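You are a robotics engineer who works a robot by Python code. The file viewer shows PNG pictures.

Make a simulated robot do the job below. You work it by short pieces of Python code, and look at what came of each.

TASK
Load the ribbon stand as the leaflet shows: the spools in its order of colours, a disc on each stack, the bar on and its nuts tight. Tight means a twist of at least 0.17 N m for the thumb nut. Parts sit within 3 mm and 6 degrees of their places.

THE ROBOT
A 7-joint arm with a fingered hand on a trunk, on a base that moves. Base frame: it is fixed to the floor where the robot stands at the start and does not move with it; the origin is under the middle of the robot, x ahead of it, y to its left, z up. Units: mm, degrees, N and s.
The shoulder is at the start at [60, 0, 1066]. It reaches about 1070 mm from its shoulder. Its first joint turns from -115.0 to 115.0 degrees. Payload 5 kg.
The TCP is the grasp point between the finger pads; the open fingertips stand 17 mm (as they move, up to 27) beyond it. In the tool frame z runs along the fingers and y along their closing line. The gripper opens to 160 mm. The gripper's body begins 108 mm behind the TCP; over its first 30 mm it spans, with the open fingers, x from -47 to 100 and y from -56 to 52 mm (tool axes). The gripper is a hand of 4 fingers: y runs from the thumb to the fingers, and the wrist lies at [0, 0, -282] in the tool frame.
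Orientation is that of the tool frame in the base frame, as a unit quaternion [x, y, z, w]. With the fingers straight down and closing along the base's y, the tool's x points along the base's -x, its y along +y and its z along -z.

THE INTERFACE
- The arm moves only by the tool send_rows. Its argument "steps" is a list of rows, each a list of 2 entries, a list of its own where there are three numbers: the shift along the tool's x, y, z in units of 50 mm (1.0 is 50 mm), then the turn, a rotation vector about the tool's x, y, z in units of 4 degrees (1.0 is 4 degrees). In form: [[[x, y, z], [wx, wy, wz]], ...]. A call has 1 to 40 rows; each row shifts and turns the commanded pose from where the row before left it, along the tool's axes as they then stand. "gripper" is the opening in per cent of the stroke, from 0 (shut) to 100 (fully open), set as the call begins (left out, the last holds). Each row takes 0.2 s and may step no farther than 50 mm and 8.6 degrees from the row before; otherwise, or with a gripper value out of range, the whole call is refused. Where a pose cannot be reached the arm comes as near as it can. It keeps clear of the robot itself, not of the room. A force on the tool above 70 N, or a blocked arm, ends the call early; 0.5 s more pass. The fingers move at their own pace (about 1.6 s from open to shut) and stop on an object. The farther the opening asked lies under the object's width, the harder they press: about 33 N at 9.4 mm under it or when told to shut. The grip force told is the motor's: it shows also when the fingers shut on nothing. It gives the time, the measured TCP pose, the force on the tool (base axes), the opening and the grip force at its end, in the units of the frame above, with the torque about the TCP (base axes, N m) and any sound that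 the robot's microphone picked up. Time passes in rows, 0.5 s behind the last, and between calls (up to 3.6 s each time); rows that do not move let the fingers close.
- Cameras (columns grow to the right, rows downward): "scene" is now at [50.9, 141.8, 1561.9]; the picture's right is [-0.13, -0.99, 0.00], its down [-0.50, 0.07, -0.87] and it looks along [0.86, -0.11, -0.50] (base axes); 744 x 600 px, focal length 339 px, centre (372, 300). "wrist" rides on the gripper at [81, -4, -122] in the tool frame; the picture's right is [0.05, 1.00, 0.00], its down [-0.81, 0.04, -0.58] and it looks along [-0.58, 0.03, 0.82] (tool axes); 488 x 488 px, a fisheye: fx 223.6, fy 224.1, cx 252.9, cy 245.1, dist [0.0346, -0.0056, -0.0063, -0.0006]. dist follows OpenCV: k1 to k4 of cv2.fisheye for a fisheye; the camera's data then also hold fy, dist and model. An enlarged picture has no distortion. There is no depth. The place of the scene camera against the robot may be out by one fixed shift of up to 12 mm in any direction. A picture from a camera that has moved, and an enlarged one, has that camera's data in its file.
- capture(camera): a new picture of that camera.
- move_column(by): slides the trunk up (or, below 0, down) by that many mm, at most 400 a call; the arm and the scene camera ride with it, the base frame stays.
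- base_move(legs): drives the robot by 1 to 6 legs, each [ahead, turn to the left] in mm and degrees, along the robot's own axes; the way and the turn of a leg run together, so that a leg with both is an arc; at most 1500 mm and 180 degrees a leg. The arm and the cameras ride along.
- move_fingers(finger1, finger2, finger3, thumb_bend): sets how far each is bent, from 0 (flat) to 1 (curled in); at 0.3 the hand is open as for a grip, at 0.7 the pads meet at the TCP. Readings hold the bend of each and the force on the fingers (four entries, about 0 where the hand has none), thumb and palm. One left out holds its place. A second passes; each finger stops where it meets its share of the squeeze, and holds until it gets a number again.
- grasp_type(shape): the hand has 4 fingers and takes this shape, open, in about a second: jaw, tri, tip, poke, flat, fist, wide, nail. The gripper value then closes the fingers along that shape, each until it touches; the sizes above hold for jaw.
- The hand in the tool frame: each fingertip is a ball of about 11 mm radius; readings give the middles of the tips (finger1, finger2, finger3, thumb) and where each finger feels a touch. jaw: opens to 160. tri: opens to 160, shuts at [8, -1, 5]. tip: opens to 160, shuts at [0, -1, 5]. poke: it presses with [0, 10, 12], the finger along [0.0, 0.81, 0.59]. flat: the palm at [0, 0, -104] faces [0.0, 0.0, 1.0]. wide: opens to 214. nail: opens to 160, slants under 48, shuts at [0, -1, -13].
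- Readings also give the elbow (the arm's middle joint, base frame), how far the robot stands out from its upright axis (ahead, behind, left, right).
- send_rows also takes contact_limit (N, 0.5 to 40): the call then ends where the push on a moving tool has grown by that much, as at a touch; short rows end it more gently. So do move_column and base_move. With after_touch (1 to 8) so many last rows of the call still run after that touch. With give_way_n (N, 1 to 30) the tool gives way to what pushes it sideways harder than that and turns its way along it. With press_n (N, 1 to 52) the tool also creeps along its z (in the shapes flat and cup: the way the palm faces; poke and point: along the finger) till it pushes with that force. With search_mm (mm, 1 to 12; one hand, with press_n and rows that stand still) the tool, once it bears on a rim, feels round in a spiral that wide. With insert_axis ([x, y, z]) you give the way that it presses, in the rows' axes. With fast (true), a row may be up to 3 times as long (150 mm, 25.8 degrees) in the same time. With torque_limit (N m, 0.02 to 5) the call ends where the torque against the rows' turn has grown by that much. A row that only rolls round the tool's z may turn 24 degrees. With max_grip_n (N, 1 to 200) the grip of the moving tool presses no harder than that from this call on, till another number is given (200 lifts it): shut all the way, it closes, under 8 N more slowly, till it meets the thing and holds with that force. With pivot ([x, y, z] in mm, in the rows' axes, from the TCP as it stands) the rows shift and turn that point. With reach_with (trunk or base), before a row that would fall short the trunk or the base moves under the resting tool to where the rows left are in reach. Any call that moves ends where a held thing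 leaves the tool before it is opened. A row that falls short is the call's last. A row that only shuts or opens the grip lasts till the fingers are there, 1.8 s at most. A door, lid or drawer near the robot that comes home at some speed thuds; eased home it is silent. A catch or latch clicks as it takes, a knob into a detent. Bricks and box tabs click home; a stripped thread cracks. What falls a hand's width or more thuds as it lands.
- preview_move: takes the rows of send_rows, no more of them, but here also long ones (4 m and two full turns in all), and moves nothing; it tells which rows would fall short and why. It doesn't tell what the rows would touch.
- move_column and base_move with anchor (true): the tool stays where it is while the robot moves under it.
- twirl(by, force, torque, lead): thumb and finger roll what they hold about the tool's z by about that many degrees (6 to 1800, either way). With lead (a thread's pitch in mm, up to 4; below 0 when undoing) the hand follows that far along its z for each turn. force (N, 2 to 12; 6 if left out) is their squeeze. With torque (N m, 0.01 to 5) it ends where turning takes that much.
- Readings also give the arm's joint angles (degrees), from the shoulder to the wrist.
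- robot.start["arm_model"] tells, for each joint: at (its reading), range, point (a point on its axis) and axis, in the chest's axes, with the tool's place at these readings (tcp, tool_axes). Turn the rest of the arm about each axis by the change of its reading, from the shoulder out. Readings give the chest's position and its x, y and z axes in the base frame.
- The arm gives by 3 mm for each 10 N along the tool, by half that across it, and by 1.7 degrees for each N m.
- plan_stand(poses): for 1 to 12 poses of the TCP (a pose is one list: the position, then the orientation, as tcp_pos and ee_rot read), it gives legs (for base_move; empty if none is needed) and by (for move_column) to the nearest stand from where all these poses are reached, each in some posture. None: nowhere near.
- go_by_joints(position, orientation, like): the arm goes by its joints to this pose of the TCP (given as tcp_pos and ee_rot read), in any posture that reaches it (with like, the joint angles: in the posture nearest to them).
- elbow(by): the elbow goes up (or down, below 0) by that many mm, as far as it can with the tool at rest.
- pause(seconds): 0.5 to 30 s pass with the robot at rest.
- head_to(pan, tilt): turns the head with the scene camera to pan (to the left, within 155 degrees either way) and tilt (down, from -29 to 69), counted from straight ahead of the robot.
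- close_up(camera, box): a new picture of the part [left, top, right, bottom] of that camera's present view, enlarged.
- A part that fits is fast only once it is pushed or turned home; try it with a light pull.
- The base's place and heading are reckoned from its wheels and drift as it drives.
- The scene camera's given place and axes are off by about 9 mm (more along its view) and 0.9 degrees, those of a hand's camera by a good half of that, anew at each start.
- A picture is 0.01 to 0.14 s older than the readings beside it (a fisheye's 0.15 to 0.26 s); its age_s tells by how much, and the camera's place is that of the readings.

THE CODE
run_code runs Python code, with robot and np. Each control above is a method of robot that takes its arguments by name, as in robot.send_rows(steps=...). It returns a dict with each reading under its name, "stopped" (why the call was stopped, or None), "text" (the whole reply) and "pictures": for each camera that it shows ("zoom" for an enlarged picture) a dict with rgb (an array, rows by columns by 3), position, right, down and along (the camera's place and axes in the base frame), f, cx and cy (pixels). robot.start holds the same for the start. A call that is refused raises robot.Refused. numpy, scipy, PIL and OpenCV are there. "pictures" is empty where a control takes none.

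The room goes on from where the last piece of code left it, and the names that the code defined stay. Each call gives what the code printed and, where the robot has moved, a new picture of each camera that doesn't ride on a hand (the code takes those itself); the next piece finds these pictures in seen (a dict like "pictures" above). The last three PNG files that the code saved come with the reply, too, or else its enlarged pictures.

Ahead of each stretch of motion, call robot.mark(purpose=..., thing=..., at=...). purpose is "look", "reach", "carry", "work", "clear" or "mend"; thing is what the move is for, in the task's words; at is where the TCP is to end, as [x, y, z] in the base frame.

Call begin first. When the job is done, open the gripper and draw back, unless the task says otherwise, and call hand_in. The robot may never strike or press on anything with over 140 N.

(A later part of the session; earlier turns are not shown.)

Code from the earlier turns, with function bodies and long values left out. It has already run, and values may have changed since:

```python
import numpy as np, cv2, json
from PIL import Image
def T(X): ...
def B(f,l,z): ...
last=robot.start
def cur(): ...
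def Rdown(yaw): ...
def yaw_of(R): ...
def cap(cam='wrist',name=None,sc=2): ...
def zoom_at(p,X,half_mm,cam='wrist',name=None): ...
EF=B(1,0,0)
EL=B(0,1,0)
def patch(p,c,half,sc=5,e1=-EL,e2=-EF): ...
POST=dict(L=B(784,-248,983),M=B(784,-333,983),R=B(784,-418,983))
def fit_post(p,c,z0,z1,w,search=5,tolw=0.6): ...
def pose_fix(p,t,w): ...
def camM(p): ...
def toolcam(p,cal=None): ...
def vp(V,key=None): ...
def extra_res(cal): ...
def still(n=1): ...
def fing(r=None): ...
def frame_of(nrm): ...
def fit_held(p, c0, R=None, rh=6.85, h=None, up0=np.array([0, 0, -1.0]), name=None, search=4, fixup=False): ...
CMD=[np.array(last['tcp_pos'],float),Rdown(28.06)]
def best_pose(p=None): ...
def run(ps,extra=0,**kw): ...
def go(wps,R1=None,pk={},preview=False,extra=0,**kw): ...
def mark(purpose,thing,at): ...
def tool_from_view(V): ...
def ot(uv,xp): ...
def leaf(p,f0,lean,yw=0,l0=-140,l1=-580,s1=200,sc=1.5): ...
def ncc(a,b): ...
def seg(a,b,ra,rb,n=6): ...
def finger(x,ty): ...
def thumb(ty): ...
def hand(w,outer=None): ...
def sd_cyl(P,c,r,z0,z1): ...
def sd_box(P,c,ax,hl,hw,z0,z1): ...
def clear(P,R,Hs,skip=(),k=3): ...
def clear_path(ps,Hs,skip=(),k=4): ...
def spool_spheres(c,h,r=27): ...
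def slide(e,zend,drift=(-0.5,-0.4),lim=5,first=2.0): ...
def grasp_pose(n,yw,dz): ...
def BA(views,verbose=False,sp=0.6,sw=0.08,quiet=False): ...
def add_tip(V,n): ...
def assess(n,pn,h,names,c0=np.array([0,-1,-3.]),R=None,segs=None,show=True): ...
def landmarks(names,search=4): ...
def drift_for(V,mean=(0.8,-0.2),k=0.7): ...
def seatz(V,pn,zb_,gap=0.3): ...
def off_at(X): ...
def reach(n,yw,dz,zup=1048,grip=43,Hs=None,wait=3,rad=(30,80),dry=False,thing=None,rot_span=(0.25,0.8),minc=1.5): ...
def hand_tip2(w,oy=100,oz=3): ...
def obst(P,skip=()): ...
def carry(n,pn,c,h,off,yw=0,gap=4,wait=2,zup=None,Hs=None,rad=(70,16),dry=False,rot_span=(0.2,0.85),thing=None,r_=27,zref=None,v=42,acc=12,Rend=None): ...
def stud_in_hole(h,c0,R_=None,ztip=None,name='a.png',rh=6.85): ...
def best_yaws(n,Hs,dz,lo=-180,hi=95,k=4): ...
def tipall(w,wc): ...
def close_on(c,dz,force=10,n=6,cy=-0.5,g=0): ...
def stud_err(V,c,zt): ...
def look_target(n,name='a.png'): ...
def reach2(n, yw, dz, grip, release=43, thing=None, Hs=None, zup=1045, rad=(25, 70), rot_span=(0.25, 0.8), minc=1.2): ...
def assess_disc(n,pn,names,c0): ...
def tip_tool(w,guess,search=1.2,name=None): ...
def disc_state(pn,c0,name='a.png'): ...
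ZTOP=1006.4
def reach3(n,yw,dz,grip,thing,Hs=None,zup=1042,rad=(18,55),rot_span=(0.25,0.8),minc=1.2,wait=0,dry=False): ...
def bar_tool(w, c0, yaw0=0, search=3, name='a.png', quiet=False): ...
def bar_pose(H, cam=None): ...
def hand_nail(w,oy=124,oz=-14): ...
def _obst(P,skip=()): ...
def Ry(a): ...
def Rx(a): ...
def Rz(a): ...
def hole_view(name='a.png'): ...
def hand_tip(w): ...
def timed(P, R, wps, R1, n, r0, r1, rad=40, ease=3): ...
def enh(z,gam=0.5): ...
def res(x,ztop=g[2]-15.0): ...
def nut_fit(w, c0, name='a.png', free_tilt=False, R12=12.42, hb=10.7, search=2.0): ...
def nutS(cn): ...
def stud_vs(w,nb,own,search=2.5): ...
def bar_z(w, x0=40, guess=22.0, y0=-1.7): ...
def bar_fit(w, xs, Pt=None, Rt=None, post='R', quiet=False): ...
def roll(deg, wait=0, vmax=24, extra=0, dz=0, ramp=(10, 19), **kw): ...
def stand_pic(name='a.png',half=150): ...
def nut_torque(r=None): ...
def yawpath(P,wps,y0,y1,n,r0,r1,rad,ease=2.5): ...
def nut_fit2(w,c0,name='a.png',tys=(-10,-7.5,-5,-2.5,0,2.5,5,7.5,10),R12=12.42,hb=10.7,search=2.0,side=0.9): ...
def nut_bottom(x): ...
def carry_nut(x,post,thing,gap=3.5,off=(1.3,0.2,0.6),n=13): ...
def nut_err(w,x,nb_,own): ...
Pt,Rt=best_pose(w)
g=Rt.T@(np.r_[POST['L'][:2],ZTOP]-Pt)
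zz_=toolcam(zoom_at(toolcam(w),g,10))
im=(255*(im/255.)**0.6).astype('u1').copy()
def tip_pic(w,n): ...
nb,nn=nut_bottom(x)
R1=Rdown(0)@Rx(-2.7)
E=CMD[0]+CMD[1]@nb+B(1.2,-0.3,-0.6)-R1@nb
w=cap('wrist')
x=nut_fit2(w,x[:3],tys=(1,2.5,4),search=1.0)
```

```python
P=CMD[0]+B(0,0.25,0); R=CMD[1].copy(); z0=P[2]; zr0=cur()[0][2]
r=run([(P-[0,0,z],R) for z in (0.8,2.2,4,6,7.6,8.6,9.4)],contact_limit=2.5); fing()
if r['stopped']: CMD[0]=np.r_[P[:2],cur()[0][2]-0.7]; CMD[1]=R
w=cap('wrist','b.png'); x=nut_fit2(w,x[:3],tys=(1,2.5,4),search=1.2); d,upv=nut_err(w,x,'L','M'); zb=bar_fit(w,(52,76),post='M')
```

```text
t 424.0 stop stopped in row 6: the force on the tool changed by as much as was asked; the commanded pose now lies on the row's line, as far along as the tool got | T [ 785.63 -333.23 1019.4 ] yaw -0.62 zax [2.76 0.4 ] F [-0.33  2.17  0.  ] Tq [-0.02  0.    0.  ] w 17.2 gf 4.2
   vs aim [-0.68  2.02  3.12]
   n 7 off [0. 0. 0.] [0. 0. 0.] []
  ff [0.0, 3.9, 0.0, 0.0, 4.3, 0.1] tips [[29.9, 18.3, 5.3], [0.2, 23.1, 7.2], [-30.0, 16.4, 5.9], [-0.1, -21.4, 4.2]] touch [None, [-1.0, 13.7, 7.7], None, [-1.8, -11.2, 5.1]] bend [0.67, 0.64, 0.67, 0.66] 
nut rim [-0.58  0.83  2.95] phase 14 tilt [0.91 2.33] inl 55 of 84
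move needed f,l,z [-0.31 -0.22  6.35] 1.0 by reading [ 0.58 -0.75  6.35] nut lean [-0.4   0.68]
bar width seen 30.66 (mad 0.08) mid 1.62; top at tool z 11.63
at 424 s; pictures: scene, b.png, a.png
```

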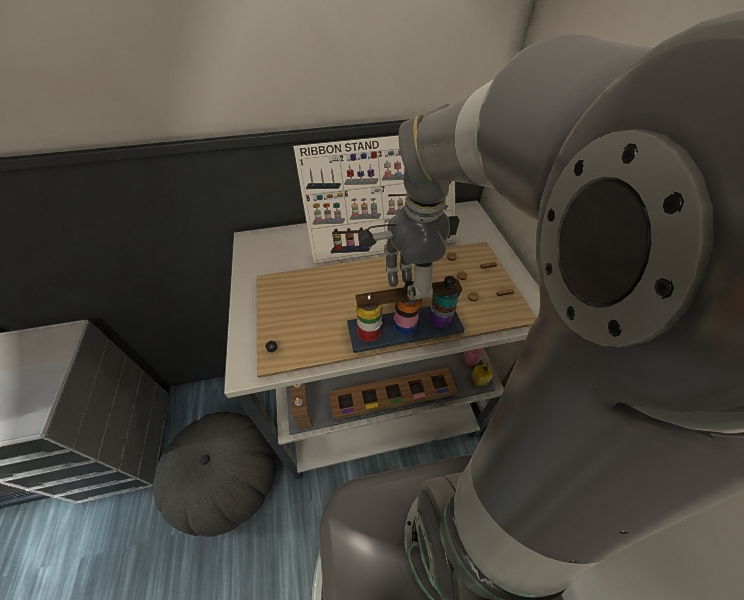

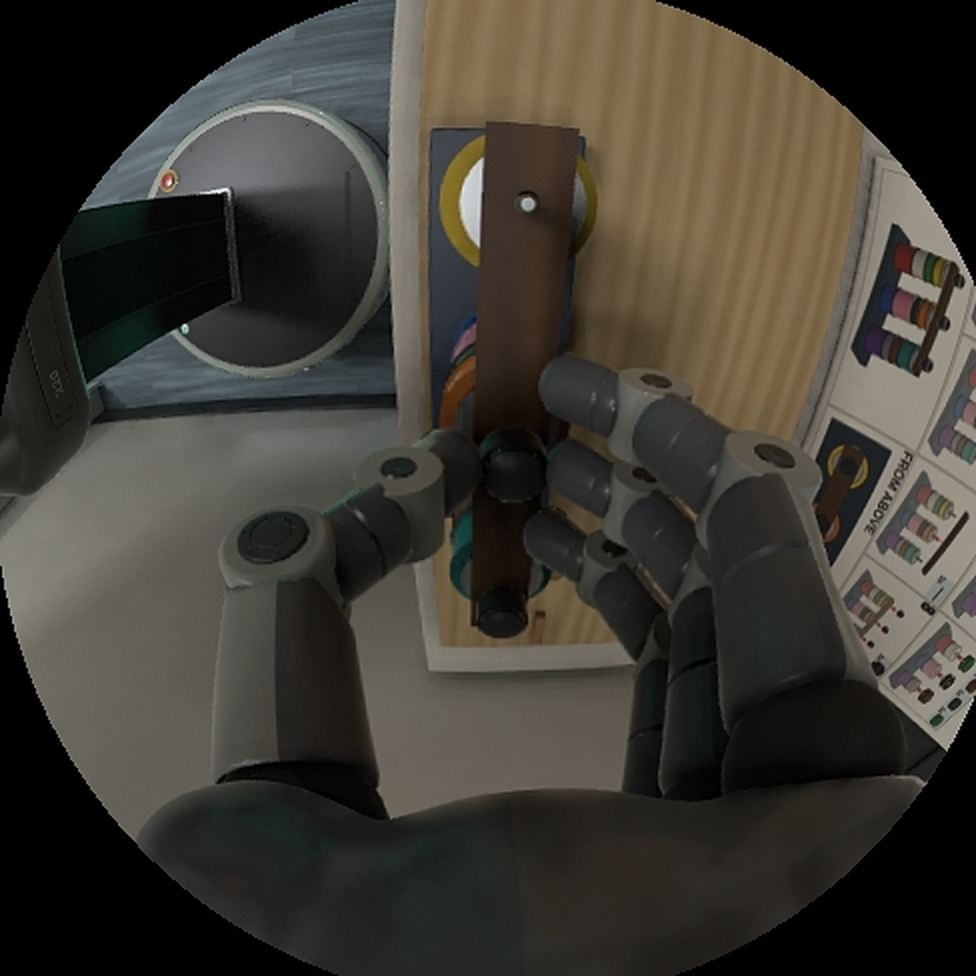

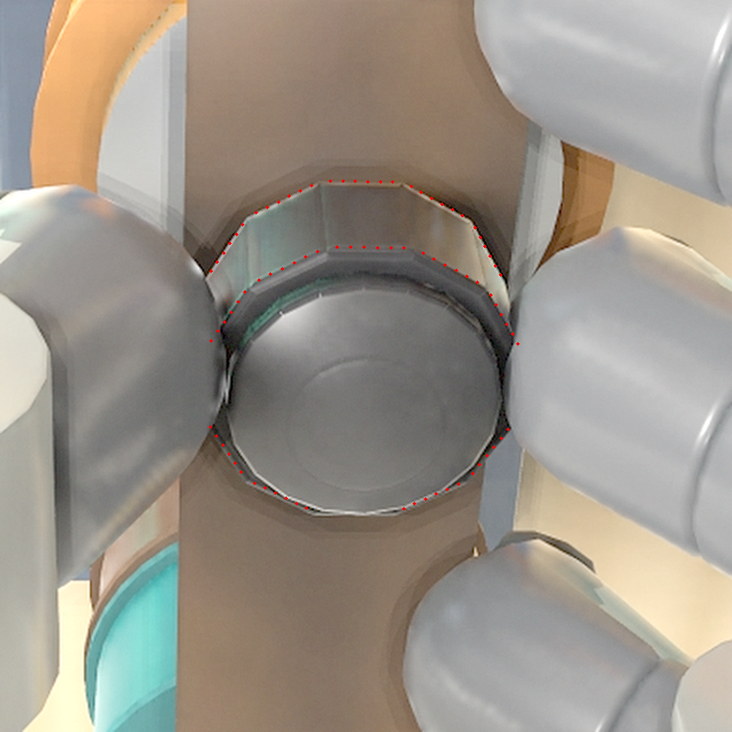

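```python
piv=np.array([-0.5,0.9,6.0]); R1=Rdown(0)
E=CMD[0]+CMD[1]@piv+B(-0.3,0.4,-1.2)-R1@piv
r=run([(E,R1)]); fing()
w=cap('wrist','b.png'); x=nut_fit2(w,x[:3],tys=(-1,0.5,2),search=1.2); d,upv=nut_err(w,x,'L','M'); zb=bar_z(w,62,22,y0=0.5)
```

```text
t 424.6 stop None | T [ 786.1  -333.07 1019.1 ] yaw -0.61 zax [ 0.15 -0.05] F [1.17 0.65 1.  ] Tq [ 0.01 -0.07  0.02] w 17.5 gf 5.1
   n 1 off [-0.19  1.78  1.55] [-0.05 -0.15 -0.61] []
  ff [0.0, 4.7, 0.1, 0.0, 3.7, 0.0] tips [[29.9, 18.3, 5.3], [0.2, 23.1, 7.2], [-30.0, 16.4, 5.9], [-0.1, -21.4, 4.2]] touch [None, [-0.3, 14.0, 7.5], None, [-0.2, -10.9, 4.0]] bend [0.67, 0.64, 0.67, 0.66] 
nut rim [-0.83  0.31  2.48] phase 15 tilt [ 0.51 -0.18] inl 59 of 84
move needed f,l,z [-0.3  -0.16  5.52] 1.0 by reading [ 0.9  -1.16  5.52] nut lean [-0.26  0.52]
bar edges -13.34 14.54 top at tool z 22.6
at 425 s; pictures: scene, b.png, a.png
```

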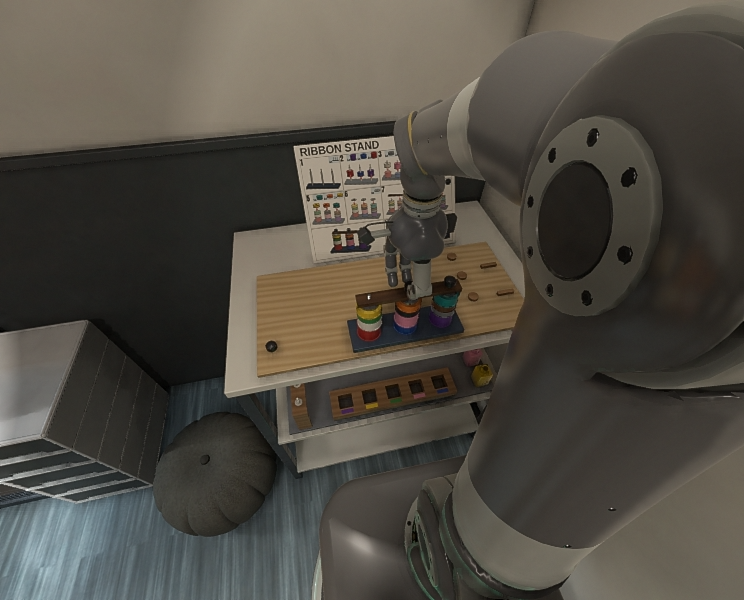

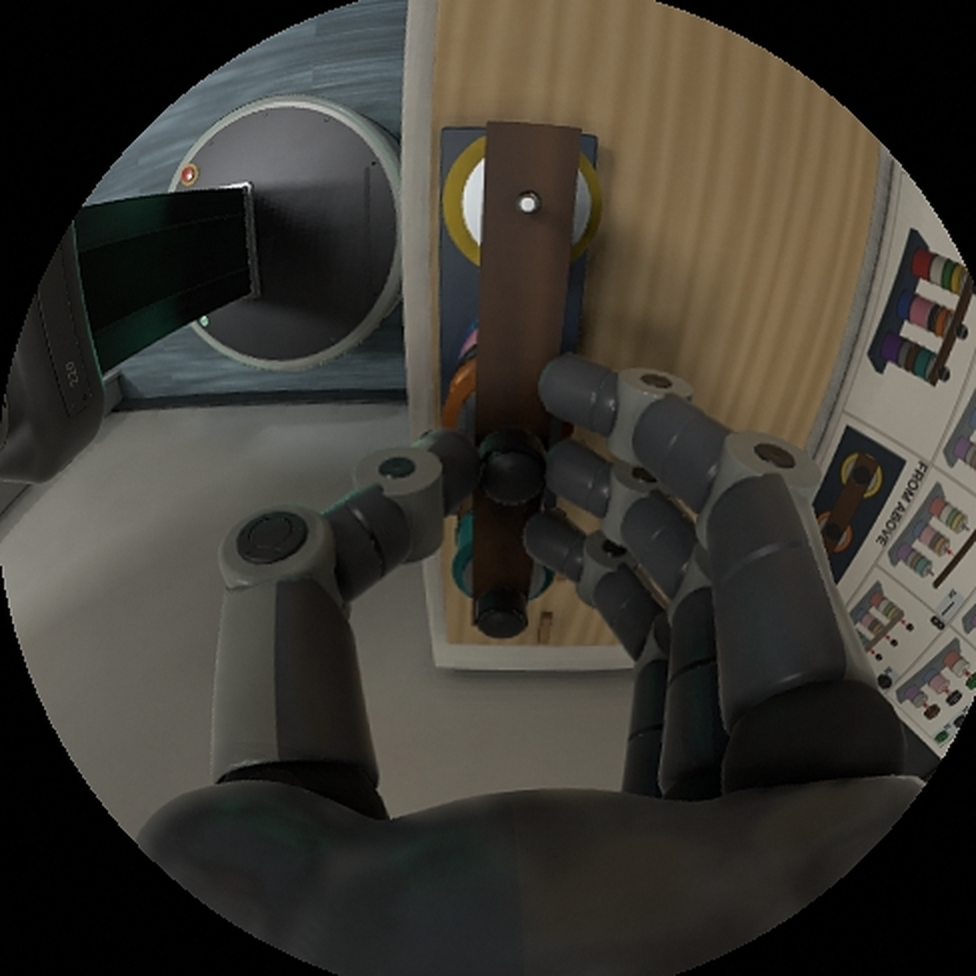

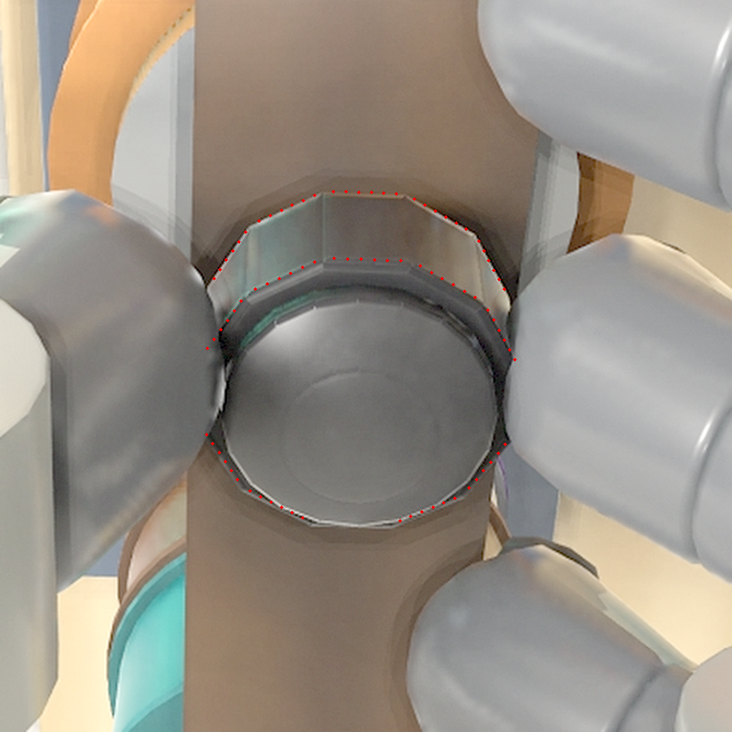

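```python
mark('work','thumb nut on the middle post',np.r_[POST['M'][:2],1014])
PIV=np.array([-0.4,0.4,0])
r=roll(162-last['joint angles'][6],dz=1.0,torque_limit=0.15); fing()
w=cap('wrist'); x=nut_fit2(w,np.array([-0.4,0.4,2.0]),tys=(0,),search=2)
def rewind(deg,newpiv=None,dz=0,grip=22):
    global PIV
    P=CMD[0].copy()
    if newpiv is not None: P=P+CMD[1]@(PIV-np.array(newpiv)); PIV=np.array(newpiv,float)
    r=run([(P,CMD[1].copy())],gripper=grip)
    return roll(-deg,dz=dz)
r=rewind(324,[0,1.5,0]); fing()
w=cap('wrist','b.png'); x=nut_fit2(w,np.array([0,1.5,2.0]),tys=(0,),search=2.5,side=1.1)
```

```text
t 427.1 stop None | T [ 788.36 -334.74 1017.7 ] yaw 170.76 zax [0.23 0.35] F [ 3.45 -1.15  0.7 ] Tq [-0.05 -0.06  0.  ] w 17.0 gf 3.2
   turned 188 j7 161.5 Tz 0.00 []
  ff [0.1, 2.1, 0.0, 0.1, 5.6, 0.0] tips [[29.9, 18.3, 5.3], [0.2, 23.1, 7.2], [-29.6, 18.1, 6.5], [0.3, -23.3, 5.0]] touch [None, [-0.5, 13.6, 7.3], None, [-0.2, -12.2, 4.8]] bend [0.66, 0.64, 0.66, 0.66] 
nut rim [ 0.79 -0.1   2.52] phase 5 tilt [-0.14  0.14] inl 59 of 66
t 427.8 stop None | T [ 787.53 -334.53 1016.8 ] yaw 170.92 zax [0.07 0.41] F [-0.32 -0.99  0.5 ] Tq [-0.01  0.02  0.01] w 22.2 gf 0.1
   n 1 off [-0.65  0.95  0.25] [ 0.41 -0.07 -0.58] []
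t 431.7 stop None | T [ 785.46 -333.84 1016.4 ] yaw 135.05 zax [-0.35  0.08] F [-0.09 -0.66  0.7 ] Tq [0.02 0.01 0.02] w 35.6 gf 0.2
   turned -324 j7 -162.6 Tz 0.02 []
  ff [0.1, 0.0, 0.0, 0.1, 0.0, 0.1] tips [[29.3, 27.3, 6.0], [-0.3, 27.9, 5.7], [-29.8, 28.7, 5.7], [-0.1, -30.2, 4.0]] touch None bend [0.62, 0.61, 0.62, 0.61] 
nut rim [-0.01 -1.22  1.37] phase 29 tilt [0.77 0.44] inl 74 of 84
at 432 s; pictures: scene, b.png, a.png
```

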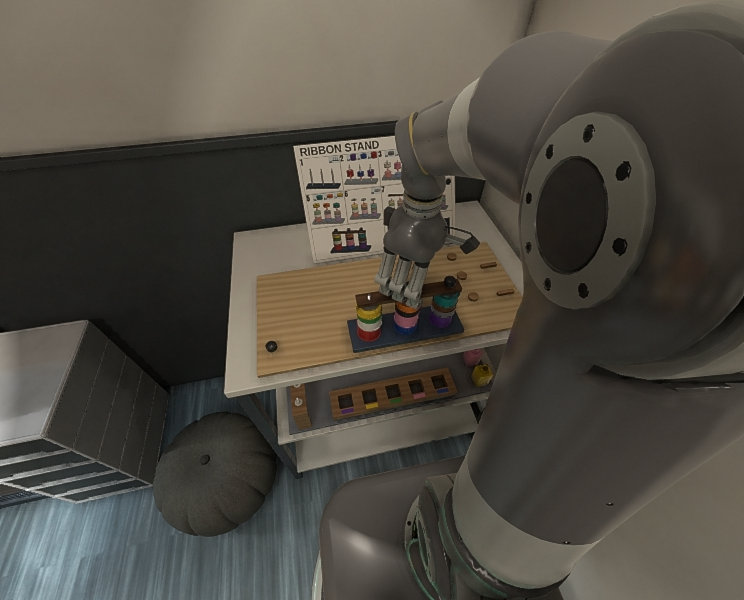

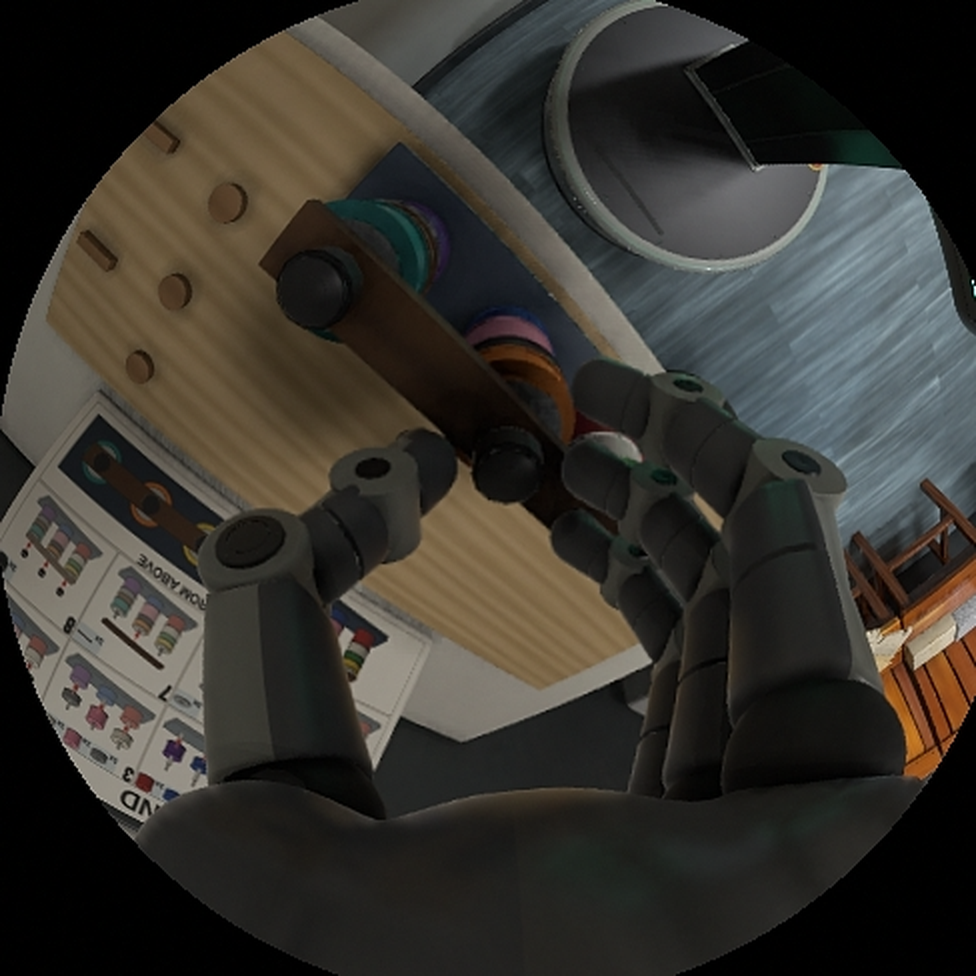

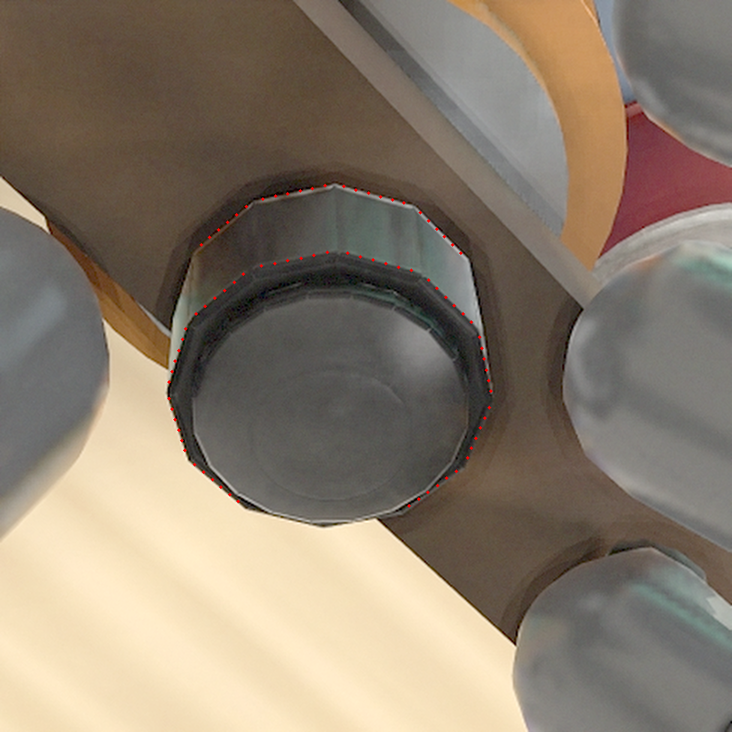

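```python
def stroke(deg=324,shift=None,dz=0,lim=0.12,grip=9,mg=10):
    if shift is not None:
        r=run([(CMD[0]+CMD[1]@np.array(shift,float),CMD[1].copy())],gripper=grip,max_grip_n=mg); r=roll(deg,dz=dz,torque_limit=lim)
    else: r=roll(deg,wait=2,dz=dz,gripper=grip,max_grip_n=mg,torque_limit=lim)
    fing(); return r
r=stroke(324,shift=[0,-2.0,0],dz=0.8)
w=cap('wrist'); x=nut_fit2(w,np.array([0,1.5,1.5]),tys=(0,),search=2.5,name='c.png')
r=rewind(324); fing()
w=cap('wrist'); x=nut_fit2(w,np.array([0,1.0,1.5]),tys=(0,),search=2.5,side=1.1); zb=bar_fit(w,(-70,-35),post='M')
```

```text
t 432.4 stop None | T [ 789.45 -335.97 1017.4 ] yaw 134.73 zax [-0.15  0.33] F [-0.84  1.79  1.1 ] Tq [-0.01 -0.    0.04] w 22.1 gf 0.7
   n 1 off [0.26 1.74 0.85] [ 0.33  0.15 -0.77] []
t 436.2 stop None | T [ 790.44 -337.01 1016.8 ] yaw 171.18 zax [-0.14  0.32] F [ 0.56  0.46 -0.7 ] Tq [-0.03  0.06 -0.02] w 19.9 gf 10.3
   turned 324 j7 161.0 Tz -0.02 []
  ff [0.0, 5.2, 0.0, 0.0, 5.9, 0.1] tips [[30.2, 15.9, 5.3], [-0.4, 22.6, 6.7], [-29.5, 16.1, 5.1], [0.6, -20.1, 2.8]] touch [None, [0.1, 15.1, 7.4], None, [0.5, -9.4, 2.8]] bend [0.68, 0.64, 0.68, 0.65] 
nut rim [-0.44  1.88  2.56] phase 25 tilt [-0.06 -0.15] inl 49 of 60
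t 437.6 stop None | T [ 790.49 -336.93 1016.6 ] yaw 171.02 zax [-0.14  0.32] F [ 0.13 -1.06  0.4 ] Tq [ 0.01 -0.01  0.  ] w 35.2 gf 0.2
   n 1 off [ 0.89 -0.05  0.85] [ 0.32  0.14 -0.48] []
t 441.3 stop None | T [ 787.25 -336.53 1016.5 ] yaw 135.21 zax [-0.36  0.2 ] F [-0.52  0.48 -0.3 ] Tq [0. 0. 0.] w 35.5 gf 0.1
   turned -324 j7 -162.9 Tz 0.00 []
  ff [0.0, 0.0, 0.0, 0.0, 0.1, 0.1] tips [[30.3, 28.2, 5.9], [0.8, 28.1, 5.5], [-29.9, 28.0, 5.8], [-0.2, -30.2, 3.4]] touch None bend [0.61, 0.61, 0.61, 0.61] 
nut rim [0.53 2.04 1.13] phase 17 tilt [0.7  0.22] inl 85 of 96
bar width seen 28.06 (mad 0.02) mid 0.29; top at tool z 21.06
at 441 s; pictures: scene, c.png, a.png
```

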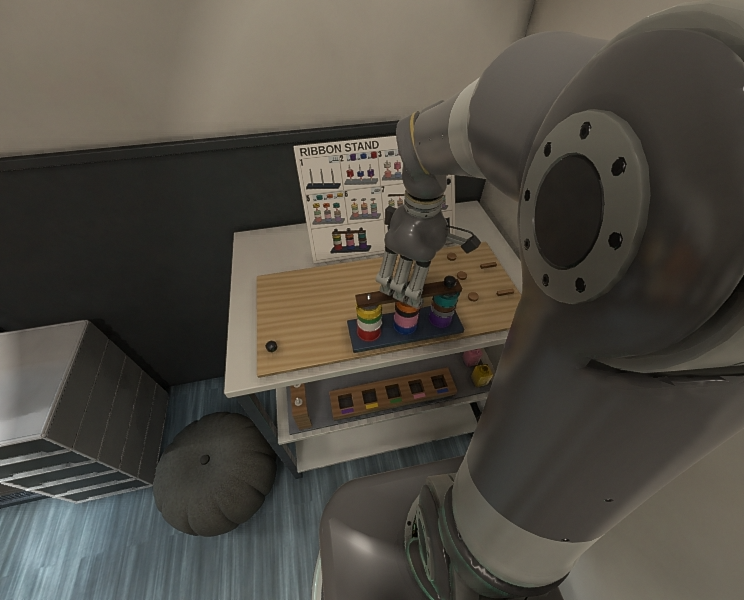

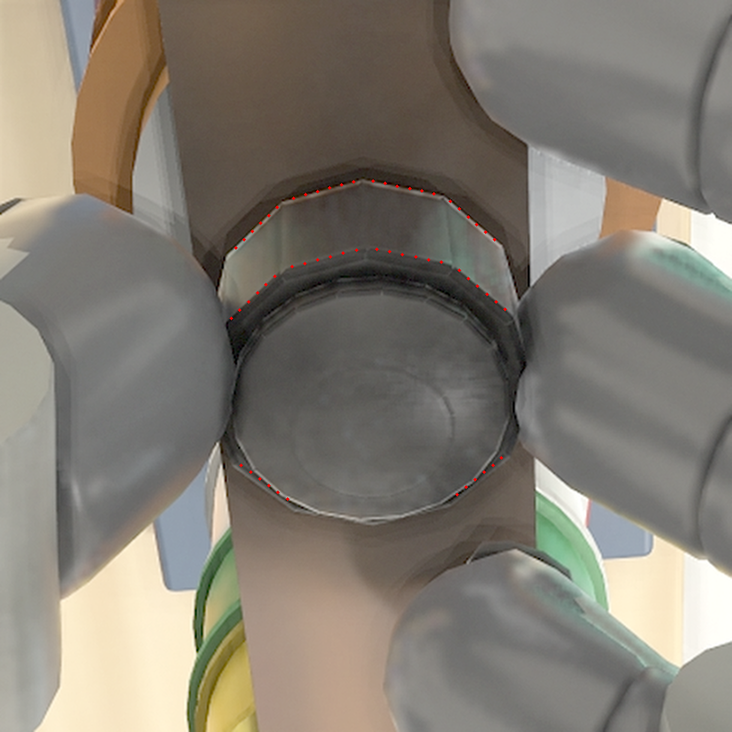

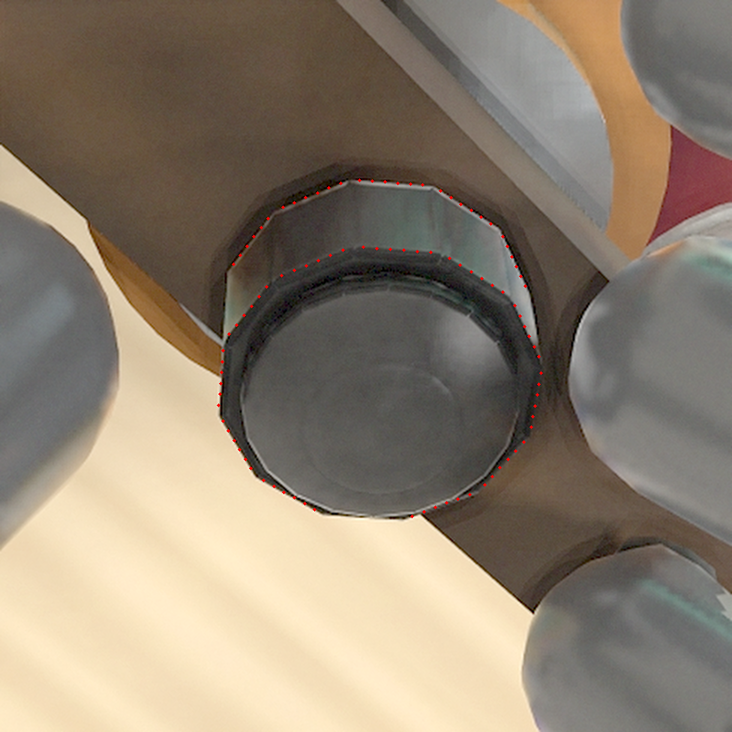

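```python
for i in range(2):
    r=stroke(324,dz=0.4 if i==0 else 0)
    if r['stopped'] or r['wrist_torque'][2]>0.07: print('resists'); break
    r=rewind(324)
    w=cap('wrist'); x=nut_fit2(w,np.array([0.3,1.8,2.0+i]),tys=(0,),search=2.5,side=1.1); zb=bar_fit(w,(-70,-35),post='M')
```

```text
t 446.6 stop None | T [ 789.39 -336.77 1014.4 ] yaw 171.08 zax [-0.3   0.12] F [-0.36 -0.36 -0.4 ] Tq [0.02 0.07 0.04] w 19.2 gf 10.2
   turned 324 j7 161.3 Tz 0.04 []
  ff [0.0, 5.4, 0.0, 0.0, 5.2, 0.0] tips [[30.6, 15.0, 4.2], [0.2, 23.2, 6.3], [-30.1, 15.2, 3.6], [0.0, -20.8, 3.6]] touch [None, [-1.0, 13.7, 6.9], None, [0.0, -11.0, 3.5]] bend [0.68, 0.64, 0.68, 0.65] 
t 448.4 stop None | T [ 788.12 -335.79 1017.3 ] yaw 171.18 zax [-0.2   0.16] F [ 0.    0.36 -0.3 ] Tq [ 0.01 -0.03 -0.02] w 35.9 gf 0.1
   n 1 off [-1.48  1.09  1.95] [ 0.16  0.2  -0.32] []
t 452.1 stop None | T [ 788.14 -336.65 1015.9 ] yaw 135.30 zax [-0.48  0.18] F [ 0.36 -0.36 -0.4 ] Tq [-0.01  0.03  0.01] w 36.5 gf 0.1
   turned -324 j7 -162.7 Tz 0.01 []
nut rim [1.08 1.08 2.17] phase 11 tilt [0.67 0.2 ] inl 83 of 90
bar width seen 28.06 (mad 0.02) mid -0.29; top at tool z 20.82
t 457.1 stop None | T [ 789.65 -335.86 1016.1 ] yaw 170.76 zax [-0.29  0.38] F [3.95 1.17 0.1 ] Tq [ 0.02 -0.01  0.03] w 18.3 gf 9.8
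   turned 324 j7 161.2 Tz 0.03 []
  ff [0.1, 4.4, 0.0, 0.0, 7.3, 0.1] tips [[29.9, 12.6, 4.8], [0.2, 22.7, 7.2], [-30.4, 14.1, 3.7], [0.3, -20.3, 3.2]] touch [None, [0.3, 15.7, 7.5], None, [0.4, -9.8, 2.8]] bend [0.69, 0.64, 0.69, 0.65] 
t 458.6 stop None | T [ 788.91 -337.3  1016.  ] yaw 170.92 zax [-0.09  0.21] F [-0.5   0.34  0.2 ] Tq [ 0.    0.   -0.01] w 35.1 gf 0.0
   n 1 off [-0.69 -0.41  0.65] [ 0.21  0.09 -0.58] []
t 462.3 stop None | T [ 789.42 -336.55 1017.1 ] yaw 135.21 zax [-0.14  0.22] F [-1.33 -0.18 -0.4 ] Tq [-0.02  0.   -0.01] w 35.3 gf 0.1
   turned -324 j7 -162.7 Tz -0.01 []
nut rim [1.07 1.48 3.51] phase 3 tilt [0.49 0.23] inl 69 of 84
bar width seen 28.09 (mad 0.04) mid 0.39; top at tool z 21.53
at 462 s; pictures: scene, a.png
```

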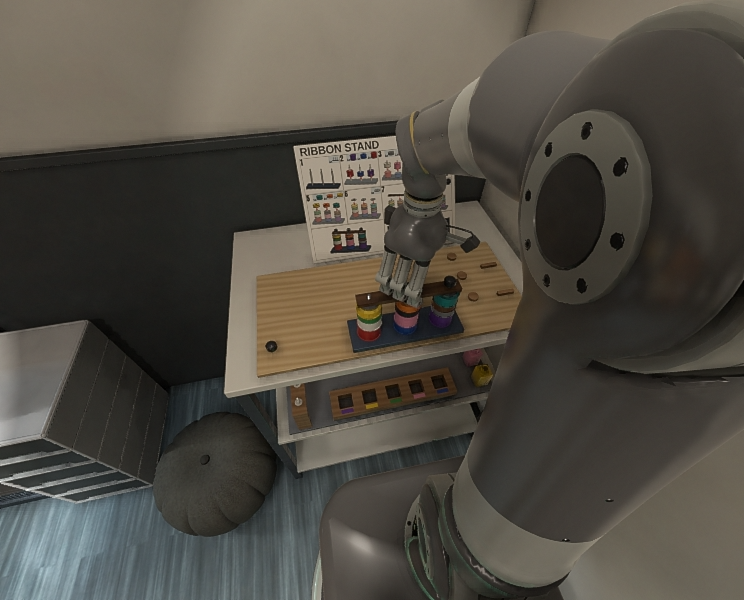

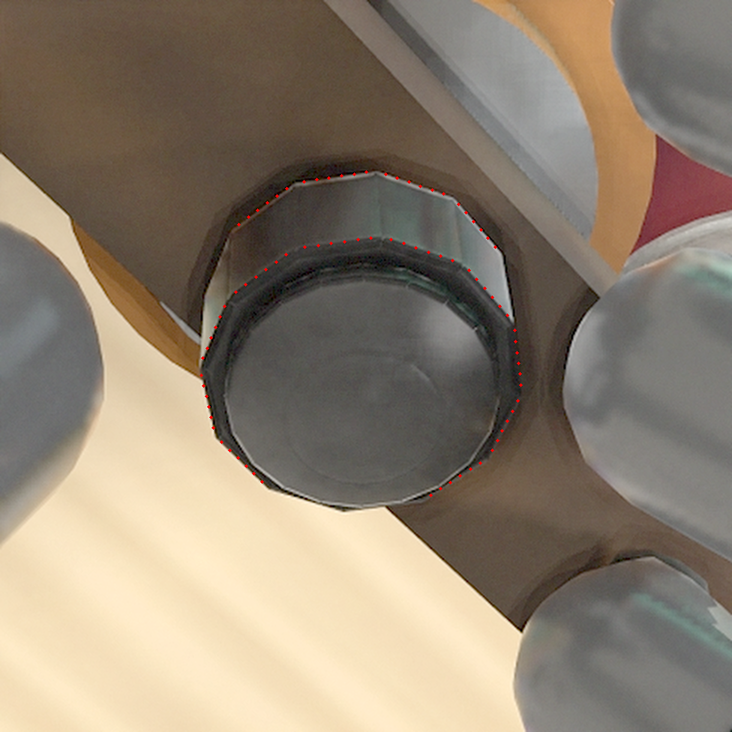

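```python
r=stroke(324,shift=[0.6,0,0.5],lim=0.085); print('%.3f'%nut_torque())
w=cap('wrist'); x=nut_fit2(w,np.array([0.3,1.8,3.8]),tys=(0,),search=2.5)
```

```text
t 463.6 stop None | T [ 790.21 -337.7  1016.5 ] yaw 134.73 zax [-0.26  0.32] F [ 0.85 -1.06  0.4 ] Tq [-0.    0.01  0.03] w 18.8 gf 9.6
   n 1 off [1.44 0.44 1.65] [ 0.32  0.26 -0.77] []
t 467.5 stop None | T [ 789.93 -335.81 1016.1 ] yaw 170.92 zax [-0.23  0.53] F [2.64 0.49 0.2 ] Tq [-0.05 -0.    0.03] w 15.9 gf 6.4
   turned 324 j7 161.1 Tz 0.03 []
  ff [0.1, 4.1, 0.0, 0.0, 7.0, 0.0] tips [[30.2, 14.4, 5.1], [0.6, 22.6, 7.5], [-30.7, 14.9, 4.8], [0.1, -20.0, 3.8]] touch [None, [-0.4, 15.5, 6.6], None, [0.2, -10.3, 5.3]] bend [0.69, 0.63, 0.68, 0.66] 
0.031
nut rim [-0.07  1.68  4.64] phase 1 tilt [-0.13 -0.01] inl 49 of 60
at 468 s; pictures: scene, a.png
```

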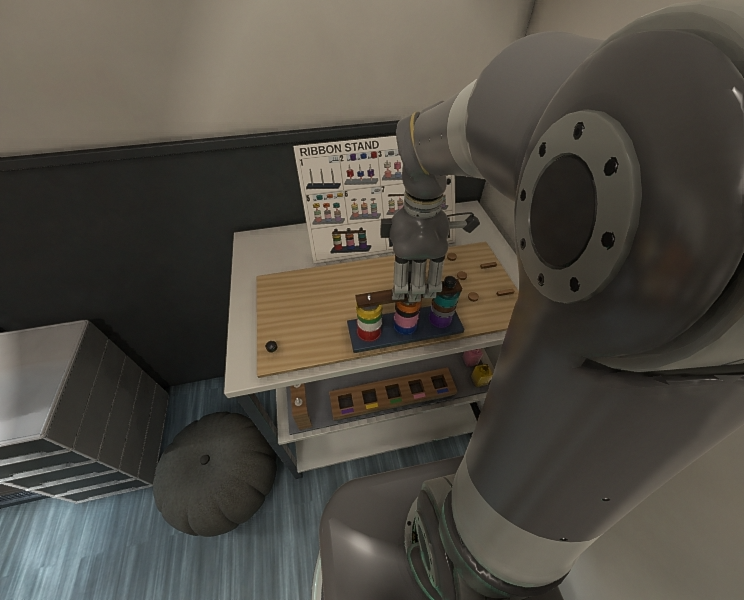

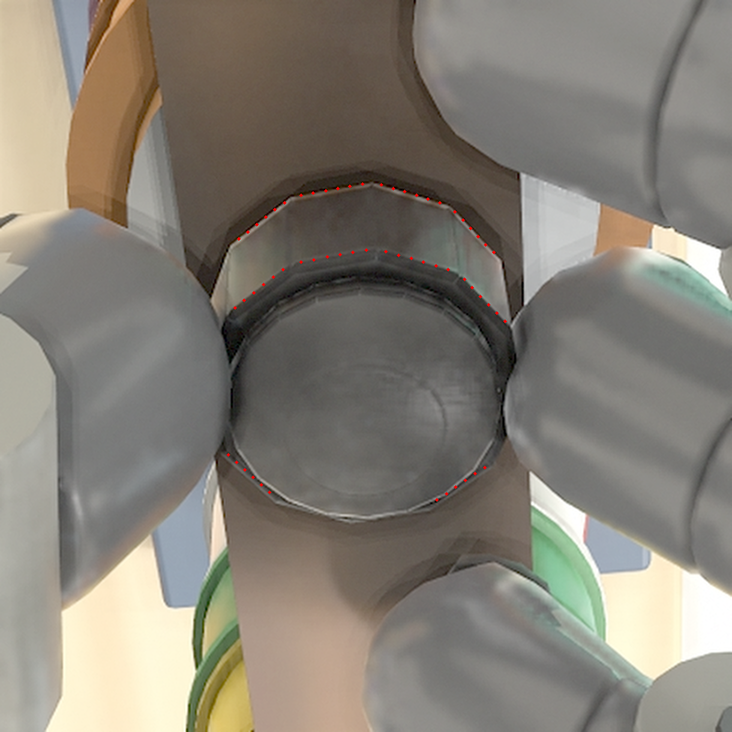

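```python
r=rewind(250)
w=cap('wrist'); x=nut_fit2(w,np.array([0.3,1.5,4.0]),tys=(0,),search=2.5,side=1.1,name='c.png')
r=roll(250,wait=2,vmax=14,ramp=(7,),gripper=9,max_grip_n=11,torque_limit=0.075,dz=0.3); fing(); print('%.3f'%nut_torque())
w=cap('wrist'); x=nut_fit2(w,np.array([0.3,1.8,4.3]),tys=(0,),search=2.5)
```

```text
t 468.9 stop None | T [ 789.54 -335.67 1014.8 ] yaw 171.08 zax [-0.08  0.47] F [ 0.34  0.5  -0.2 ] Tq [ 0.03  0.04 -0.04] w 34.9 gf 0.0
   n 1 off [ 0.36  1.64 -0.05] [ 0.47  0.08 -0.42] []
t 471.9 stop None | T [ 787.11 -336.91 1014.2 ] yaw 61.22 zax [-0.2   0.12] F [-0.31 -0.27 -0.1 ] Tq [-0.02  0.01  0.03] w 35.1 gf 0.0
   turned -250 j7 -88.6 Tz 0.03 []
nut rim [1.57 1.4  2.4 ] phase 8 tilt [ 1.07 -0.04] inl 71 of 90
t 476.2 stop stopped in row 15: the torque grew by the amount asked; the commanded pose is now the measured one | T [ 786.07 -331.35 1016.  ] yaw -101.33 zax [-0.48  0.33] F [-1.63  2.57  0.5 ] Tq [0.   0.02 0.04] w 17.3 gf 10.4
   turned 163 j7 73.7 Tz 0.04 []
  ff [0.0, 6.6, 0.0, 0.1, 9.0, 0.0] tips [[29.5, 17.0, 5.4], [-0.3, 22.8, 6.6], [-29.5, 14.1, 5.6], [-0.1, -20.0, 2.9]] touch [None, [2.1, 15.2, 7.1], None, [1.3, -9.6, 5.9]] bend [0.67, 0.64, 0.69, 0.66] 
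0.043
nut rim [2.22 2.32 5.98] phase 3 tilt [-3.29  2.28] inl 45 of 60
at 476 s; pictures: scene, c.png, a.png
```

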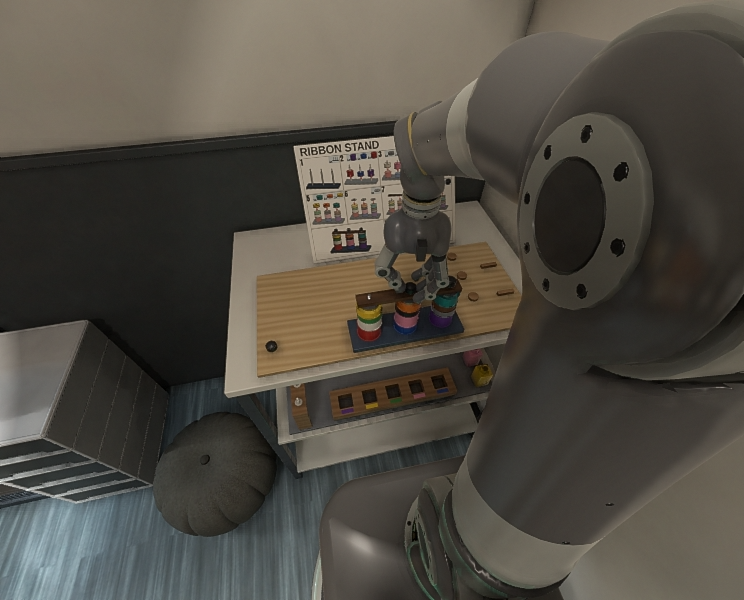

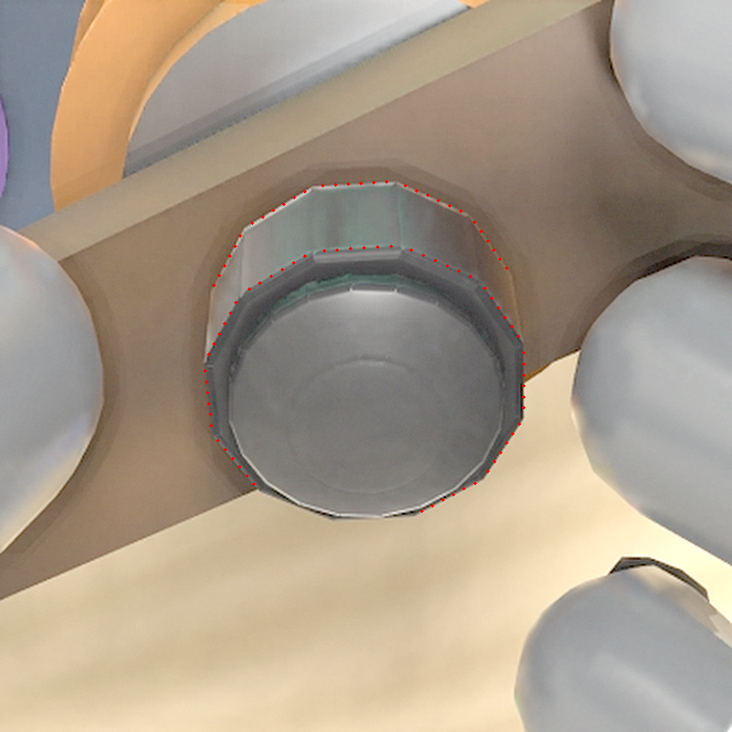

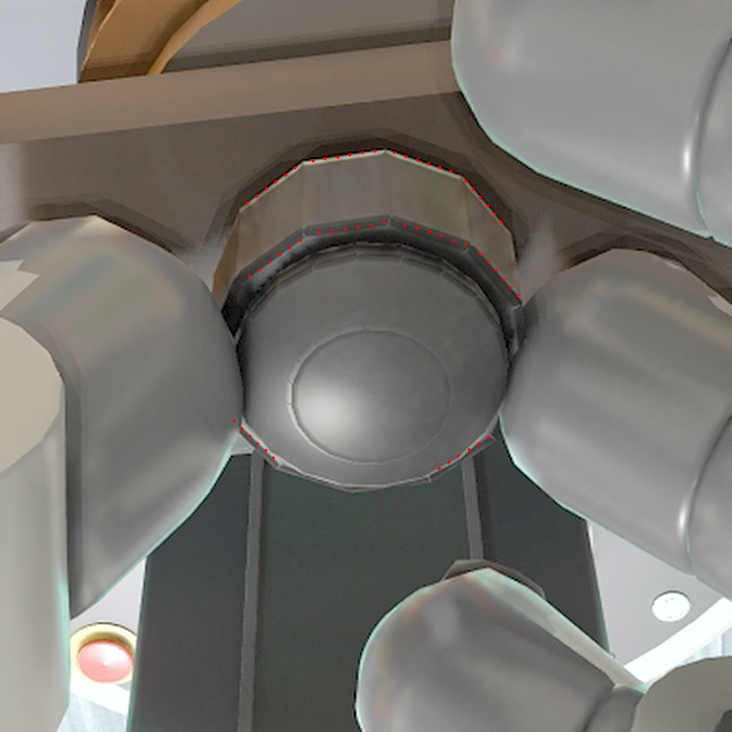

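```python
Pn,Rn=cur(); CMD[0]=Pn.copy(); CMD[1]=Rdown(yaw_of(Rn)-0.0)
r=run([(CMD[0]+CMD[1]@np.array([1.8,-0.3,0.8]),CMD[1].copy())]); PIV=np.array([0.4,2.3,0])
r=roll(48,vmax=6,ramp=(),torque_limit=0.1); fing(); print('%.3f'%nut_torque())
w=cap('wrist'); x=nut_fit2(w,np.array([0.5,2.3,4.3]),tys=(0,),search=2.5)
```

```text
t 476.5 stop None | T [ 786.35 -331.3  1015.7 ] yaw -101.33 zax [-0.48  0.33] F [-4.12  3.19  2.5 ] Tq [-0.01  0.03  0.04] w 17.3 gf 10.5
   n 1 off [-1.55  0.11  0.5 ] [0.33 0.48 0.  ] []
t 479.2 stop stopped in row 8: the torque grew by the amount asked; the commanded pose is now the measured one | T [ 790.15 -333.18 1015.8 ] yaw -145.38 zax [-0.32  0.16] F [-0.19  0.25  1.2 ] Tq [-0.01 -0.05  0.14] w 17.0 gf 10.6
   turned 44 j7 118.1 Tz 0.14 []
  ff [0.0, 8.2, 0.0, 0.0, 8.2, 0.0] tips [[29.5, 17.0, 5.4], [-0.3, 22.8, 6.6], [-29.5, 14.1, 5.6], [-0.3, -20.0, 4.0]] touch [None, [-1.1, 15.3, 7.0], None, [1.0, -10.6, 4.9]] bend [0.67, 0.63, 0.69, 0.66] 
0.141
nut rim [1.21 2.13 2.92] phase 19 tilt [ 0.4  -0.21] inl 77 of 84
at 479 s; pictures: scene, a.png
```

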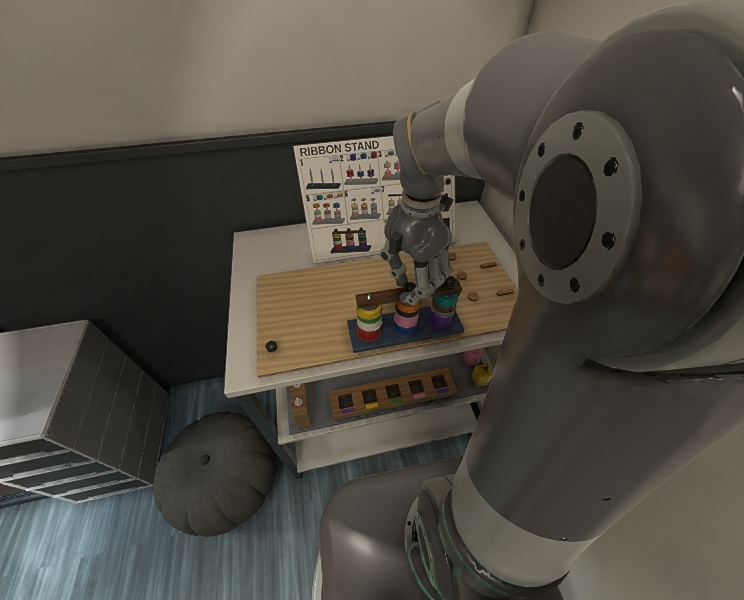

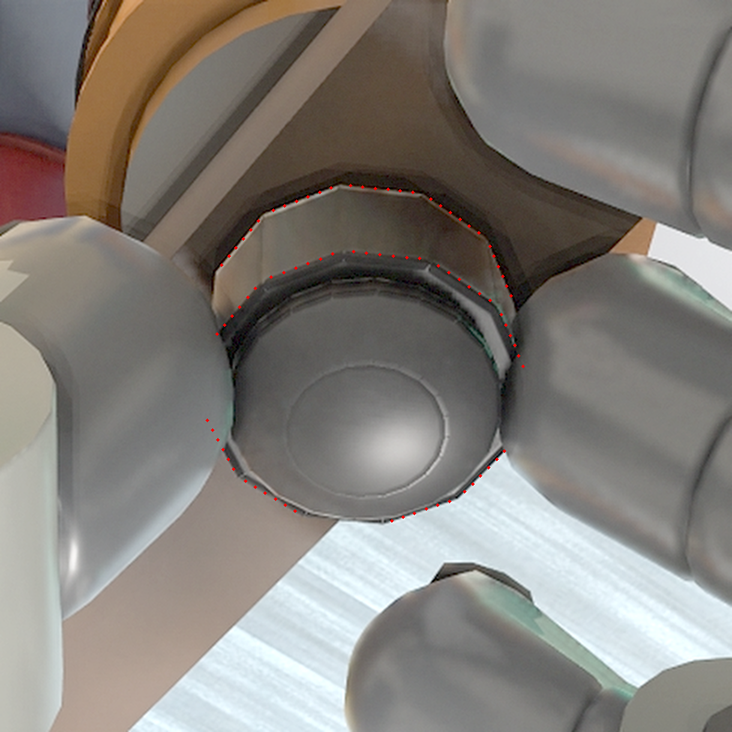

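```python
Pn,Rn=cur(); CMD[0]=Pn.copy(); CMD[1]=Rdown(yaw_of(Rn)); P0=CMD[0].copy(); R=CMD[1].copy()
r=run([(P0+R@np.array([0.3*f,-3.4*f,0.8*f]),R) for f in (0.1,0.35,0.6,0.8,0.95,1)],gripper=0,max_grip_n=33); fing()
PIV=np.array([0.3,5.3,0]); print('%.3f'%nut_torque(), CMD[1].T@np.array(last['wrist_force']))
```

```text
t 480.6 stop None | T [ 792.57 -333.01 1014.4 ] yaw -145.38 zax [-0.41  0.08] F [-1.28  2.21  2.7 ] Tq [-0.1   0.13  0.14] w 13.4 gf 33.4
   n 6 off [-0.55 -1.52 -0.6 ] [ 0.08  0.41 -0.  ] []
  ff [0.0, 22.2, 0.1, 0.0, 21.5, 0.0] tips [[29.9, 5.1, 1.1], [0.4, 26.2, 7.9], [-30.1, 2.0, 0.8], [0.2, -14.7, 2.9]] touch [None, [-0.1, 19.1, 7.0], None, [1.0, -5.8, 4.2]] bend [0.73, 0.62, 0.74, 0.67] 
0.153 [-2.54 -0.2  -2.7 ]
at 481 s; pictures: scene
```

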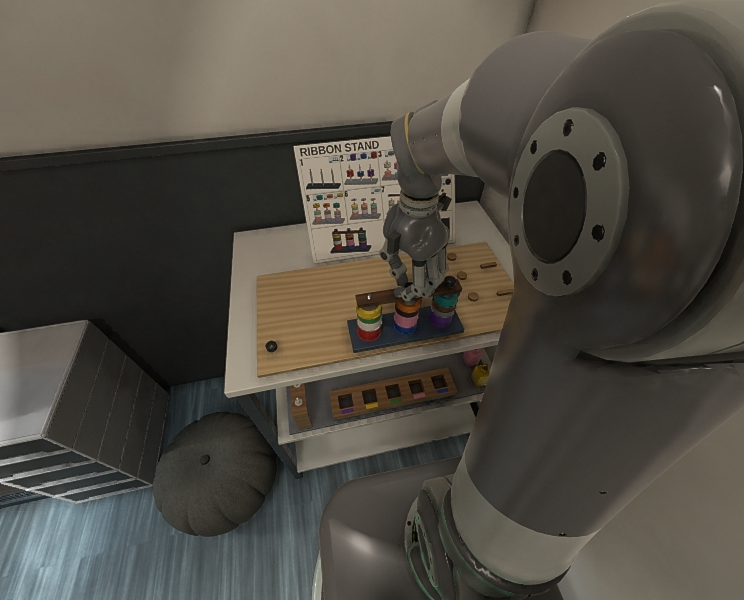

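```python
r=roll(45,vmax=3,ramp=(),torque_limit=0.15); fing(); print('%.3f'%nut_torque(), CMD[1].T@np.array(last['wrist_force']))
zs=stand_pic()
```

```text
t 483.4 stop stopped in row 9: the torque grew by the amount asked; the commanded pose is now the measured one | T [ 793.71 -334.53 1015.9 ] yaw -169.68 zax [-0.1  -0.06] F [-0.73  1.23  1.7 ] Tq [-0.06  0.04  0.19] w 10.8 gf 33.1
   turned 24 j7 142.4 Tz 0.19 []
  ff [0.1, 22.5, 0.1, 0.1, 22.7, 0.0] tips [[29.3, 3.5, 0.5], [0.7, 27.8, 8.4], [-30.8, 0.6, 1.3], [-0.6, -14.2, 2.9]] touch [None, [0.4, 19.2, 8.4], None, [-0.2, -4.9, 5.2]] bend [0.73, 0.62, 0.74, 0.68] 
0.197 [-1.34  0.5  -1.7 ]
at 483 s; pictures: scene, a.png
```

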